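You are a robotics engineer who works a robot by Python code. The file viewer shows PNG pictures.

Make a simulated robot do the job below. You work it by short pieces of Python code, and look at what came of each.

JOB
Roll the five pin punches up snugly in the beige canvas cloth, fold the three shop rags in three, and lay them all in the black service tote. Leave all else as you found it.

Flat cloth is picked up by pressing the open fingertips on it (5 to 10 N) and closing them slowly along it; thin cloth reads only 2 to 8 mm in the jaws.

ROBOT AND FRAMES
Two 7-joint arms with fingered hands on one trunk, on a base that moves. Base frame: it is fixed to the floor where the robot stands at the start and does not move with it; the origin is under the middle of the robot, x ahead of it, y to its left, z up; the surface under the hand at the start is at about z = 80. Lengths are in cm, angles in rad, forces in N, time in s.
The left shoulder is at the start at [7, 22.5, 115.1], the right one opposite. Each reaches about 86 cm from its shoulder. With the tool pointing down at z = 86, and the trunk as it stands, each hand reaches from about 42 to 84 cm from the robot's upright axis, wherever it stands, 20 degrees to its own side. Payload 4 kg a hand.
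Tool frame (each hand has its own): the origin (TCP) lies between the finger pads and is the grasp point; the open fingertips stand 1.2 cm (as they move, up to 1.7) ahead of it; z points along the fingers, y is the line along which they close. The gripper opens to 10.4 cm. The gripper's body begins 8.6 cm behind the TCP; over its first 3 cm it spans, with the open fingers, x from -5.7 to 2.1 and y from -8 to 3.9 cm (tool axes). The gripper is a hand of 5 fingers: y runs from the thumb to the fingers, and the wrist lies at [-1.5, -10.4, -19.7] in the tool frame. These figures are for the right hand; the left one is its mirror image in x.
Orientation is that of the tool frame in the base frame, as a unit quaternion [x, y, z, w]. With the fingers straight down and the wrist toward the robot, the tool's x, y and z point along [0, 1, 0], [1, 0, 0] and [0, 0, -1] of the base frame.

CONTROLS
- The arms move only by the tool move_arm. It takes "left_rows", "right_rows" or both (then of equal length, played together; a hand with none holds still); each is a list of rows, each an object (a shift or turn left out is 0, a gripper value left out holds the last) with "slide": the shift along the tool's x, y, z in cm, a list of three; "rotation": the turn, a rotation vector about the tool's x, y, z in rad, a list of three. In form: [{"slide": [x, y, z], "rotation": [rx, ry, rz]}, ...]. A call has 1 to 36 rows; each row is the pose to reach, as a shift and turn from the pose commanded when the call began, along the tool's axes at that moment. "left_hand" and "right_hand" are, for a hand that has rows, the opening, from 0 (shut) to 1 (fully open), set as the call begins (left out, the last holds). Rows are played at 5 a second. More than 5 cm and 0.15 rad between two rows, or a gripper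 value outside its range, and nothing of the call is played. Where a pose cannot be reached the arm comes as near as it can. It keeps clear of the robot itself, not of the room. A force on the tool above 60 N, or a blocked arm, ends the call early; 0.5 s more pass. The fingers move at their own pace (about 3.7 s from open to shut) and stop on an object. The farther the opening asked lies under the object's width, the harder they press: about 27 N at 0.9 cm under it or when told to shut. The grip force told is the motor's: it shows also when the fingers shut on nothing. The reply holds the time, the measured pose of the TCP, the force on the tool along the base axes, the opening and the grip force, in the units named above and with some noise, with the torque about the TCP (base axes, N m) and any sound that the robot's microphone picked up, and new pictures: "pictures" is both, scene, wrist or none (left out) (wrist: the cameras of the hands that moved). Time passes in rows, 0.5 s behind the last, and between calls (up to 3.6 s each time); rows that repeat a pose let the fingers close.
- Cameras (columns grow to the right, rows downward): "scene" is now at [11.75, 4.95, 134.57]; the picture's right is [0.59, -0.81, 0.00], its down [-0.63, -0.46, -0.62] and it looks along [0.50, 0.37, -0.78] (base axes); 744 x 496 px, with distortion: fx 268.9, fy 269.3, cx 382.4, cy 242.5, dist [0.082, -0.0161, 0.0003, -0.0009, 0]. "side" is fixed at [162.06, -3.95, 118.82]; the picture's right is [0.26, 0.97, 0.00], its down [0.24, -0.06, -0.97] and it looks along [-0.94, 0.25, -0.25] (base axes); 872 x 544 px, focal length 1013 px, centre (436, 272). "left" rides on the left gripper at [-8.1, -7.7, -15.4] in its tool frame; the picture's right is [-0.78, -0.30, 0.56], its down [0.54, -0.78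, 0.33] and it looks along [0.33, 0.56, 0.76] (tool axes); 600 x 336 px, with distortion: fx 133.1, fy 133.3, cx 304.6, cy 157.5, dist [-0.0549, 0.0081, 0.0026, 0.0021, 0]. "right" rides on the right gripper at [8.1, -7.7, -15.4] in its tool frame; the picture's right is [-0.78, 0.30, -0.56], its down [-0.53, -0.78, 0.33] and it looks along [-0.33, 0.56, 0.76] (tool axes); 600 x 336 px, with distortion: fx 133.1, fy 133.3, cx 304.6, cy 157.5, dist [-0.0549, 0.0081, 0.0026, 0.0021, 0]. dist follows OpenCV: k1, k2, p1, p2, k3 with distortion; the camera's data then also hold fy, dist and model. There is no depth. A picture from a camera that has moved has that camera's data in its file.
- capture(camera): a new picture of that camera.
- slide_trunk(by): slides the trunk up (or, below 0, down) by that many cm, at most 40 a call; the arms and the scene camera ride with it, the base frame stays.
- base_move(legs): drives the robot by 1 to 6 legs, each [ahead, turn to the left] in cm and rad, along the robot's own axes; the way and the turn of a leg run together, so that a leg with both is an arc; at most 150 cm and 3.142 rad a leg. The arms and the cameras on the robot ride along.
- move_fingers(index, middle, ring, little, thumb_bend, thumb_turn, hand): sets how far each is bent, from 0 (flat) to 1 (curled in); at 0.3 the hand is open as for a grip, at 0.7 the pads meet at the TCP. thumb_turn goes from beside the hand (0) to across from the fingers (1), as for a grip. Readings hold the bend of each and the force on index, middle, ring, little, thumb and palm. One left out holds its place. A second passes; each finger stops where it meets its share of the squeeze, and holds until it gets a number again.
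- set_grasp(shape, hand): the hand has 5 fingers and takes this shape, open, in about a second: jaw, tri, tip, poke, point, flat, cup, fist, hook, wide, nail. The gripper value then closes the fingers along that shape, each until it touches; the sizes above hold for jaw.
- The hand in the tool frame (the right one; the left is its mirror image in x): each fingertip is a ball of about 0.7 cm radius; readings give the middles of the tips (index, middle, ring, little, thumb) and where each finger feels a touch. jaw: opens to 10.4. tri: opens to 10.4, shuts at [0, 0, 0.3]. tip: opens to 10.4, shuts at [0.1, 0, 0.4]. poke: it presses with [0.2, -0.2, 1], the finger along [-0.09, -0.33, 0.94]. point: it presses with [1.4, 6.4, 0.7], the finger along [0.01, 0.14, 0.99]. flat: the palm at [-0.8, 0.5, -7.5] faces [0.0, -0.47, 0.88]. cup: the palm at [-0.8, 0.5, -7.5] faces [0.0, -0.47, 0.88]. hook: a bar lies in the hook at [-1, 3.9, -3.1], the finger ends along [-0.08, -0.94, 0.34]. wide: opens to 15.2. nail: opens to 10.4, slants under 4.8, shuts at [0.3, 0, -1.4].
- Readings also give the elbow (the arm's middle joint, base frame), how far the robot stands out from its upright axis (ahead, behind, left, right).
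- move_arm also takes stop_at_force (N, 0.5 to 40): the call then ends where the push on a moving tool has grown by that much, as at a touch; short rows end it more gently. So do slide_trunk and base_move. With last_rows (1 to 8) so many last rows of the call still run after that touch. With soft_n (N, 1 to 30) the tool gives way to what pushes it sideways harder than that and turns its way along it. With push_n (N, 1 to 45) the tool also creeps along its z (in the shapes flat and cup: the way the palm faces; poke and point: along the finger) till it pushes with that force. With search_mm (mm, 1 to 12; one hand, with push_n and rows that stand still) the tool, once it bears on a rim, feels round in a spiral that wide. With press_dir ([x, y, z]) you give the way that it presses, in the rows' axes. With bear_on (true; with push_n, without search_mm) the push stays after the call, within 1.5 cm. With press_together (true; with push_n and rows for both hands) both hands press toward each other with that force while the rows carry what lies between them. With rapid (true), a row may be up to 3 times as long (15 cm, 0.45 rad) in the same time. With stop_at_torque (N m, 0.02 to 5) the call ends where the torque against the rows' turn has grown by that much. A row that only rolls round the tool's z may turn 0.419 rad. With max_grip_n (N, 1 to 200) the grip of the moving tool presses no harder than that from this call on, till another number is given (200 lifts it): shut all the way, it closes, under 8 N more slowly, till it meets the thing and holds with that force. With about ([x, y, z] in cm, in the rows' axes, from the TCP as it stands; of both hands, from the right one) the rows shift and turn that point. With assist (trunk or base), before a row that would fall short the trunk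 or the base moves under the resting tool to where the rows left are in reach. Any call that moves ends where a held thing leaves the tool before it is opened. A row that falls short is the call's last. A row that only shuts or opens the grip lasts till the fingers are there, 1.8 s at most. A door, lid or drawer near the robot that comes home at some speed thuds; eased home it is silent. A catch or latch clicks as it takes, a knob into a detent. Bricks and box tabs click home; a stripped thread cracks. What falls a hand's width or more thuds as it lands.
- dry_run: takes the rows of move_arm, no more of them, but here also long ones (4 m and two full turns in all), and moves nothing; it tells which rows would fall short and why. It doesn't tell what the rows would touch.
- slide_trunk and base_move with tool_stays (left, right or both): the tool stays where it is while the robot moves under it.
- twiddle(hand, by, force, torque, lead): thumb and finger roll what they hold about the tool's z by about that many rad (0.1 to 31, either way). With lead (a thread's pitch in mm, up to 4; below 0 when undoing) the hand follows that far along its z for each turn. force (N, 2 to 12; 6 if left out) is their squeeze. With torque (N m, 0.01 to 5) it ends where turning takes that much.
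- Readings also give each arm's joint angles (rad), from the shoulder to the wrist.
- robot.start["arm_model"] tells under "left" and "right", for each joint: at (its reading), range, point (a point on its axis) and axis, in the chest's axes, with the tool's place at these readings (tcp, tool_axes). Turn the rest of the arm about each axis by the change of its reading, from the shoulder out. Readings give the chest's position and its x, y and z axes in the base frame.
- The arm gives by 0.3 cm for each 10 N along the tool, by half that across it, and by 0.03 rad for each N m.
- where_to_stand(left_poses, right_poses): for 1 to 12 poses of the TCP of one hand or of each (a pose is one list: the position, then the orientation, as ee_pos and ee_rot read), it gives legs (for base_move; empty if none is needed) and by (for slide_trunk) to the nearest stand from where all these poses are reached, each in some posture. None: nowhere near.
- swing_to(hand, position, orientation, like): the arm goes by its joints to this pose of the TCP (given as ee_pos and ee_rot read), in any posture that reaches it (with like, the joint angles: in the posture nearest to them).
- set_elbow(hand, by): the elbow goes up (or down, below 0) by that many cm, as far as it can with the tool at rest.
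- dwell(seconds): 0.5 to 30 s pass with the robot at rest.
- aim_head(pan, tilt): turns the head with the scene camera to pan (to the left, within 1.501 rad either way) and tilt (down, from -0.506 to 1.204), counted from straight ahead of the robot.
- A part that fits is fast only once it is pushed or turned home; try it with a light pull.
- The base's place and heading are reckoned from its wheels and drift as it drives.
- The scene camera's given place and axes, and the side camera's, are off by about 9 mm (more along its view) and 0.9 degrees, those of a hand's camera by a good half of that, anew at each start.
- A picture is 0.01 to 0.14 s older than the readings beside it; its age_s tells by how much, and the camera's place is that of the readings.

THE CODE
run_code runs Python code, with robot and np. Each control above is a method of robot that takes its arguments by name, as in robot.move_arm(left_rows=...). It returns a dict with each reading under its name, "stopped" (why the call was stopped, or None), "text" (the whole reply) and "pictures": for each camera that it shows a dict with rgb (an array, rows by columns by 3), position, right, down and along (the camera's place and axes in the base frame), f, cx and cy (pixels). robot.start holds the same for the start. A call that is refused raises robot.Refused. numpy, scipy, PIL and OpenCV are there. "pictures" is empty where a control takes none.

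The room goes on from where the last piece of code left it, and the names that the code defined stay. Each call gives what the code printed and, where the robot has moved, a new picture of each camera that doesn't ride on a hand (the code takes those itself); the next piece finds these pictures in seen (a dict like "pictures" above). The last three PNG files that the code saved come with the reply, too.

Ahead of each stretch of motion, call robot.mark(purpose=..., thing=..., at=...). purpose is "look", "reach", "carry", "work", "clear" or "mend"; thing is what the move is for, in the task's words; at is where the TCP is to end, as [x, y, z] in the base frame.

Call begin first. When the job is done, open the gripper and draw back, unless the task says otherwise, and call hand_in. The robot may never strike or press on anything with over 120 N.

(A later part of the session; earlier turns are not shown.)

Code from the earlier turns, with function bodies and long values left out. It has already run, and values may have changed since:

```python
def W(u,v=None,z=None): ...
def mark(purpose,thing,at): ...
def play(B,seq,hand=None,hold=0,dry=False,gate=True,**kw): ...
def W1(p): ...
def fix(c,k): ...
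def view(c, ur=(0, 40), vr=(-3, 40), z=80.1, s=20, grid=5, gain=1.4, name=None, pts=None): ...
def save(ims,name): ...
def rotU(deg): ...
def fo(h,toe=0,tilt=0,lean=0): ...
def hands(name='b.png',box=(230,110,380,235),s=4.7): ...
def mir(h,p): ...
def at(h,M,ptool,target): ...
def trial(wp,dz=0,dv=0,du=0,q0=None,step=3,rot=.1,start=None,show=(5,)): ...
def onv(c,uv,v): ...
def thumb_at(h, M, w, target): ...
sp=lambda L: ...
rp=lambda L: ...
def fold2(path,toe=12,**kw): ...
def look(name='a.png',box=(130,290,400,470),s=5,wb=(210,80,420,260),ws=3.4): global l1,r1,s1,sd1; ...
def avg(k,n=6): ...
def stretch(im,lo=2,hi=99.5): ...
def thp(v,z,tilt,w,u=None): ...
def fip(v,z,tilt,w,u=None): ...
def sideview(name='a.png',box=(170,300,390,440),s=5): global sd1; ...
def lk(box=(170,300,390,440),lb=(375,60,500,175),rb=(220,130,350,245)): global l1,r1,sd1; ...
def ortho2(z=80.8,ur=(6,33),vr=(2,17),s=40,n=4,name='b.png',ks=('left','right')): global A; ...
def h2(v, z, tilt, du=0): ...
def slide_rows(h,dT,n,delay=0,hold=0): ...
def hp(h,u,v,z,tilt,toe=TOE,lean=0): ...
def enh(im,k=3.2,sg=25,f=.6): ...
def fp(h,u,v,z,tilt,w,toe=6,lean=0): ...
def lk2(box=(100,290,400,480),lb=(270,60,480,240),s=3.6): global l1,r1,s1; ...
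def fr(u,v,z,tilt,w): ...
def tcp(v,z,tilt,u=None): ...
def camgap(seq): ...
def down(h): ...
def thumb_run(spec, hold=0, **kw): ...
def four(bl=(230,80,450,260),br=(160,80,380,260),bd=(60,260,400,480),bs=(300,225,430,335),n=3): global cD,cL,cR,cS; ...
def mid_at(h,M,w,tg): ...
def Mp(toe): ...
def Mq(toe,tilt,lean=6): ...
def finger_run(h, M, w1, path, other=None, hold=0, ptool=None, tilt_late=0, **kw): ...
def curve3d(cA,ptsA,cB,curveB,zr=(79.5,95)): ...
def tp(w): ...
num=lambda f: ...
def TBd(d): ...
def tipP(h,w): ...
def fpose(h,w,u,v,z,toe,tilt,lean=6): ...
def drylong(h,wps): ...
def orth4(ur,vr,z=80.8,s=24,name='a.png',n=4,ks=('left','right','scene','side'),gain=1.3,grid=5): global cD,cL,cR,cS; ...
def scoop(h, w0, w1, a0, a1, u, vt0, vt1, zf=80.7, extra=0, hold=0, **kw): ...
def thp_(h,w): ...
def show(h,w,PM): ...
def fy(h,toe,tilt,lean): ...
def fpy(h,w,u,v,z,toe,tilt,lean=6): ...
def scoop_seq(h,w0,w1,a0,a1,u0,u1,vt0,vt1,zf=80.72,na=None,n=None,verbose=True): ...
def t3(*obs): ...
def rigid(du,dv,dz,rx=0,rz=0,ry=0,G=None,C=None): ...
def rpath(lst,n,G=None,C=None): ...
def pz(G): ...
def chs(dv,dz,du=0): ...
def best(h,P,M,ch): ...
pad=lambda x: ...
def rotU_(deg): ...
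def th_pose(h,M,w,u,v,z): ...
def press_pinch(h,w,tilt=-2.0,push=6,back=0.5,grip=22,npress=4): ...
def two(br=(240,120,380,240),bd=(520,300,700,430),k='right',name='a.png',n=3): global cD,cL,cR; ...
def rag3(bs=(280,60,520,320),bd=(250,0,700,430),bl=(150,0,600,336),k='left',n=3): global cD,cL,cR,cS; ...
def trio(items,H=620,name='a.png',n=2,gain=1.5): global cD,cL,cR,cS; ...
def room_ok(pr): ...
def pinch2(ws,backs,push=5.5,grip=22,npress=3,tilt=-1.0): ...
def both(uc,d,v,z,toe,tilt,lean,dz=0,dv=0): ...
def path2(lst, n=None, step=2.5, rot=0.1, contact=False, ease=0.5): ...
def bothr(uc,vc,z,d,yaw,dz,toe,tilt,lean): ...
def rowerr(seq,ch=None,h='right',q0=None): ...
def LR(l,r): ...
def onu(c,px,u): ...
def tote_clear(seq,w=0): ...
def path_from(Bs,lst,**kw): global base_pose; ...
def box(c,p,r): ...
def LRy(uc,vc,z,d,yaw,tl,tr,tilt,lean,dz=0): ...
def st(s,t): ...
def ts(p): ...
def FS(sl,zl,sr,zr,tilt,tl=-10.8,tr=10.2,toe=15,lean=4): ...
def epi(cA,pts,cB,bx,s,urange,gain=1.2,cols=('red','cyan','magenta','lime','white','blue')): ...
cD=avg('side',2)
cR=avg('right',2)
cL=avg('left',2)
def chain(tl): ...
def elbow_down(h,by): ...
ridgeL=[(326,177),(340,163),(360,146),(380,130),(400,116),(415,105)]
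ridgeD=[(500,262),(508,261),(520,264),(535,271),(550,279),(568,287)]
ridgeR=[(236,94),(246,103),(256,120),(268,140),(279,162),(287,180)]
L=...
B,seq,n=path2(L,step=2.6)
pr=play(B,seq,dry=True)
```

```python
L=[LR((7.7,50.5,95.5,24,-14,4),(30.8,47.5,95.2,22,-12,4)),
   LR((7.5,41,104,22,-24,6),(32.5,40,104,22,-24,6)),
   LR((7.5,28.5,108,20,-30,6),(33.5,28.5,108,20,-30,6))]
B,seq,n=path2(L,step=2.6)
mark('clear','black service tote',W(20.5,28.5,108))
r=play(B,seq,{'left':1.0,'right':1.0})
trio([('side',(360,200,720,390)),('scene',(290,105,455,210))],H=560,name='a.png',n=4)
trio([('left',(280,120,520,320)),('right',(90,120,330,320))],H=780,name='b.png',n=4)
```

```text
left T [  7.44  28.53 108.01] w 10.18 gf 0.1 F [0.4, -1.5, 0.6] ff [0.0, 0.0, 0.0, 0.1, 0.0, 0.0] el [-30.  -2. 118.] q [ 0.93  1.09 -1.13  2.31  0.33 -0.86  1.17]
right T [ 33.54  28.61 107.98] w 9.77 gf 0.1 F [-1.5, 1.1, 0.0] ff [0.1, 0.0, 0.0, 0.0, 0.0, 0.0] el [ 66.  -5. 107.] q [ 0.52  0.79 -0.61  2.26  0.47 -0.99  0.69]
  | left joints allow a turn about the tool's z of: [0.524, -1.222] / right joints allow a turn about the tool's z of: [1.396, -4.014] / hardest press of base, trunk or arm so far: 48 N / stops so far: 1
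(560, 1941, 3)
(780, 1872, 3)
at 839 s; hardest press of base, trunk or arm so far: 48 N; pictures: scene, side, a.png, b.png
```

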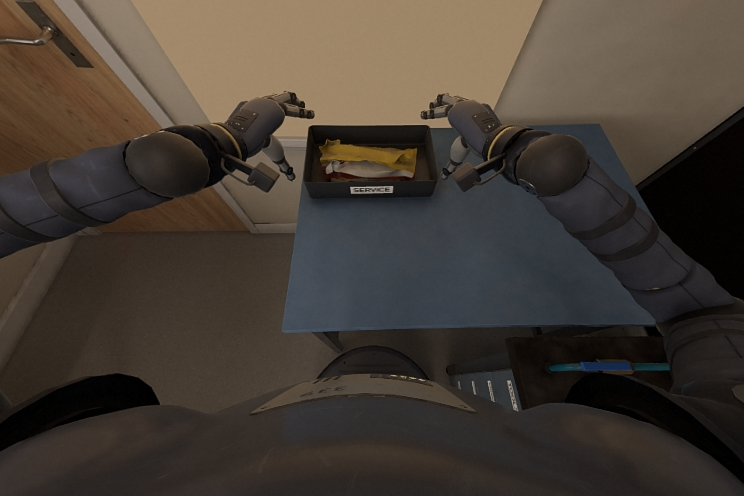

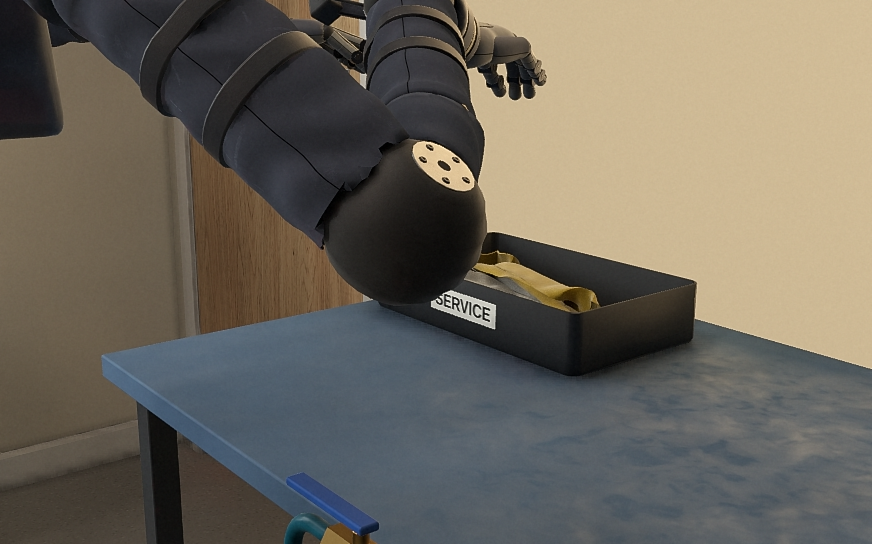

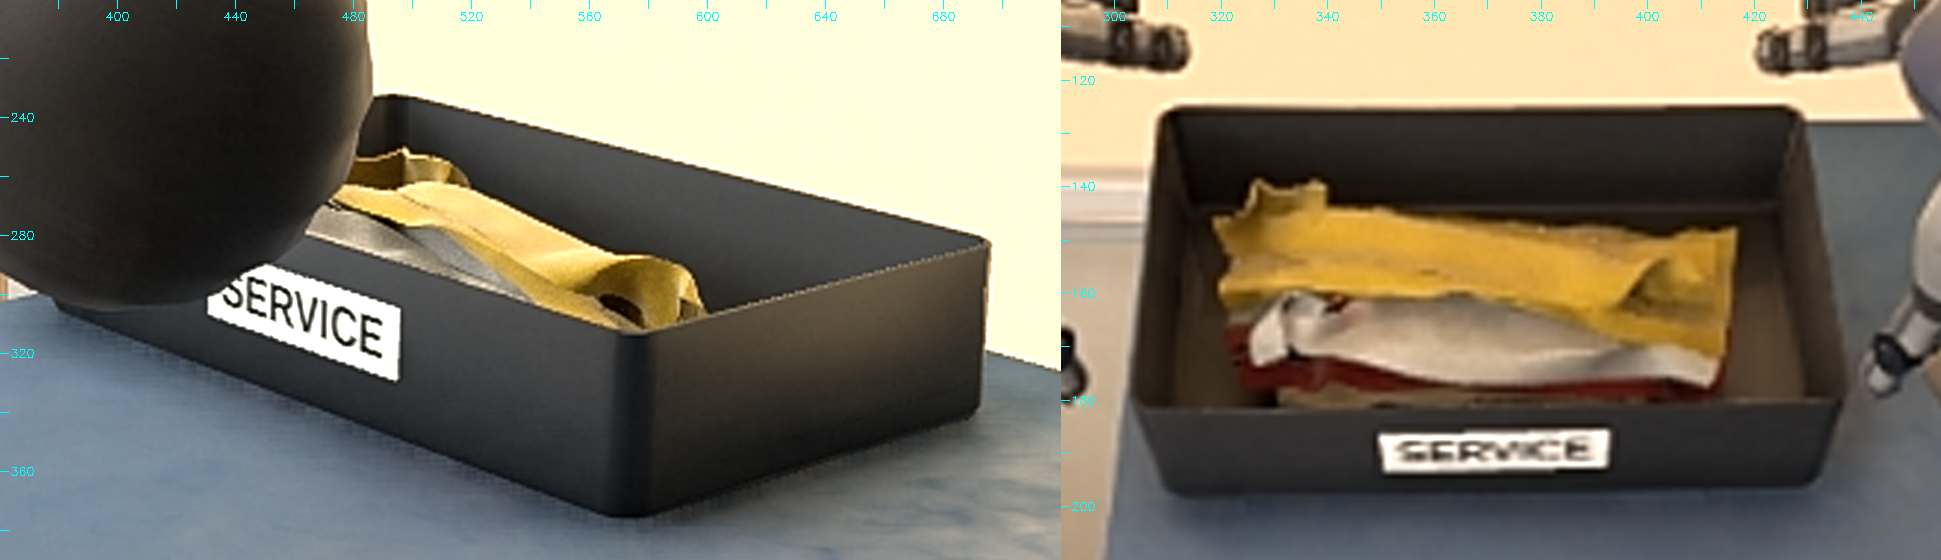

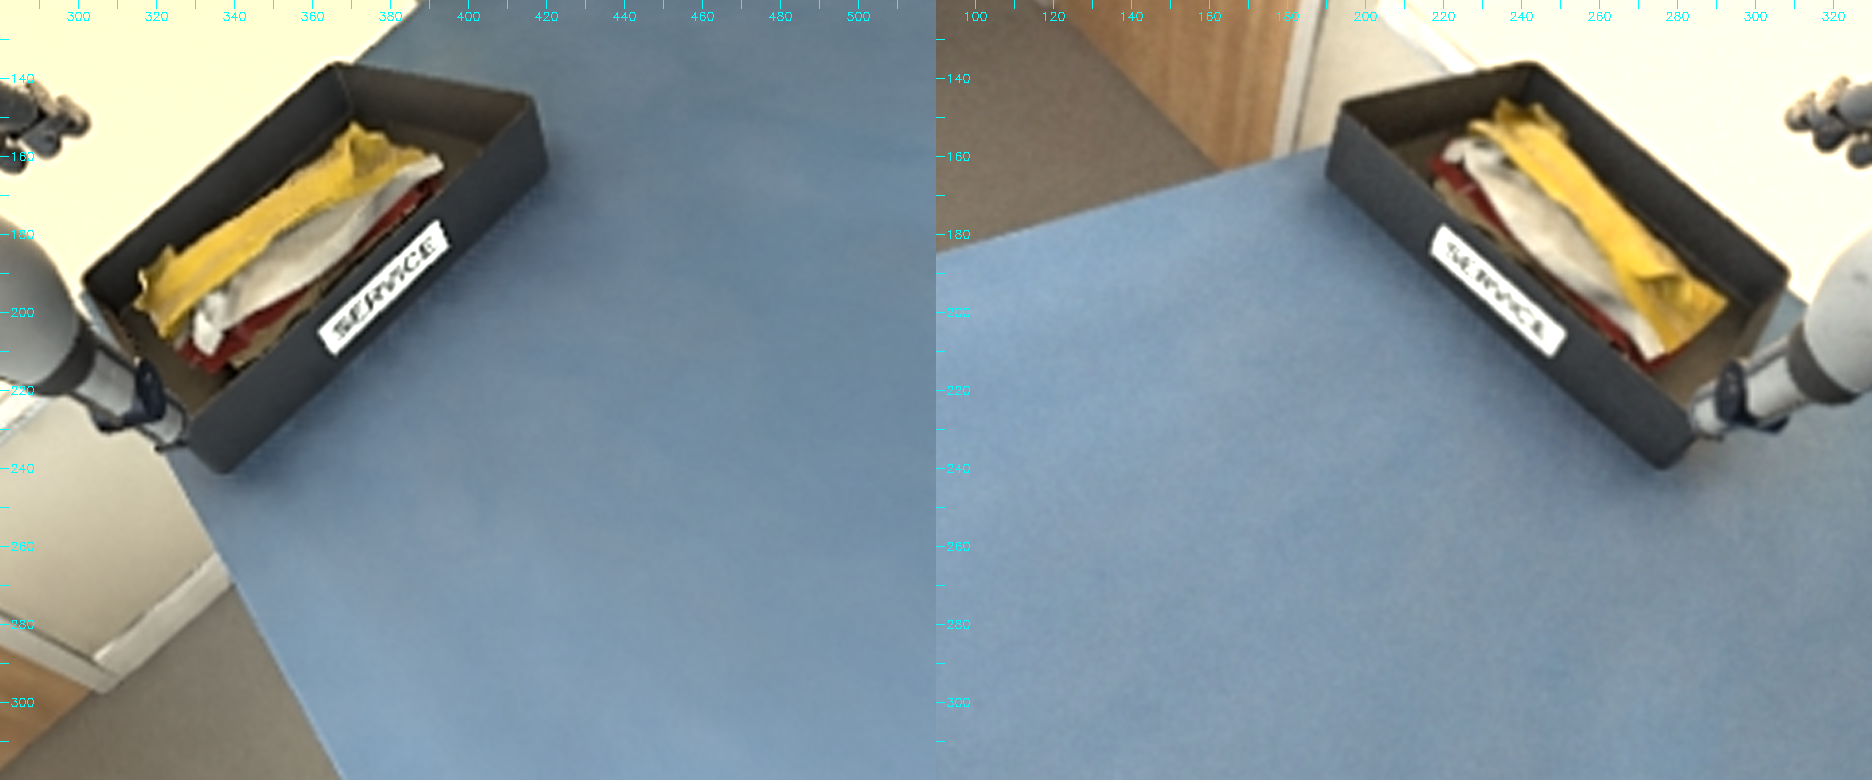

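Request:
hand_in()

```text
Handed in.
```

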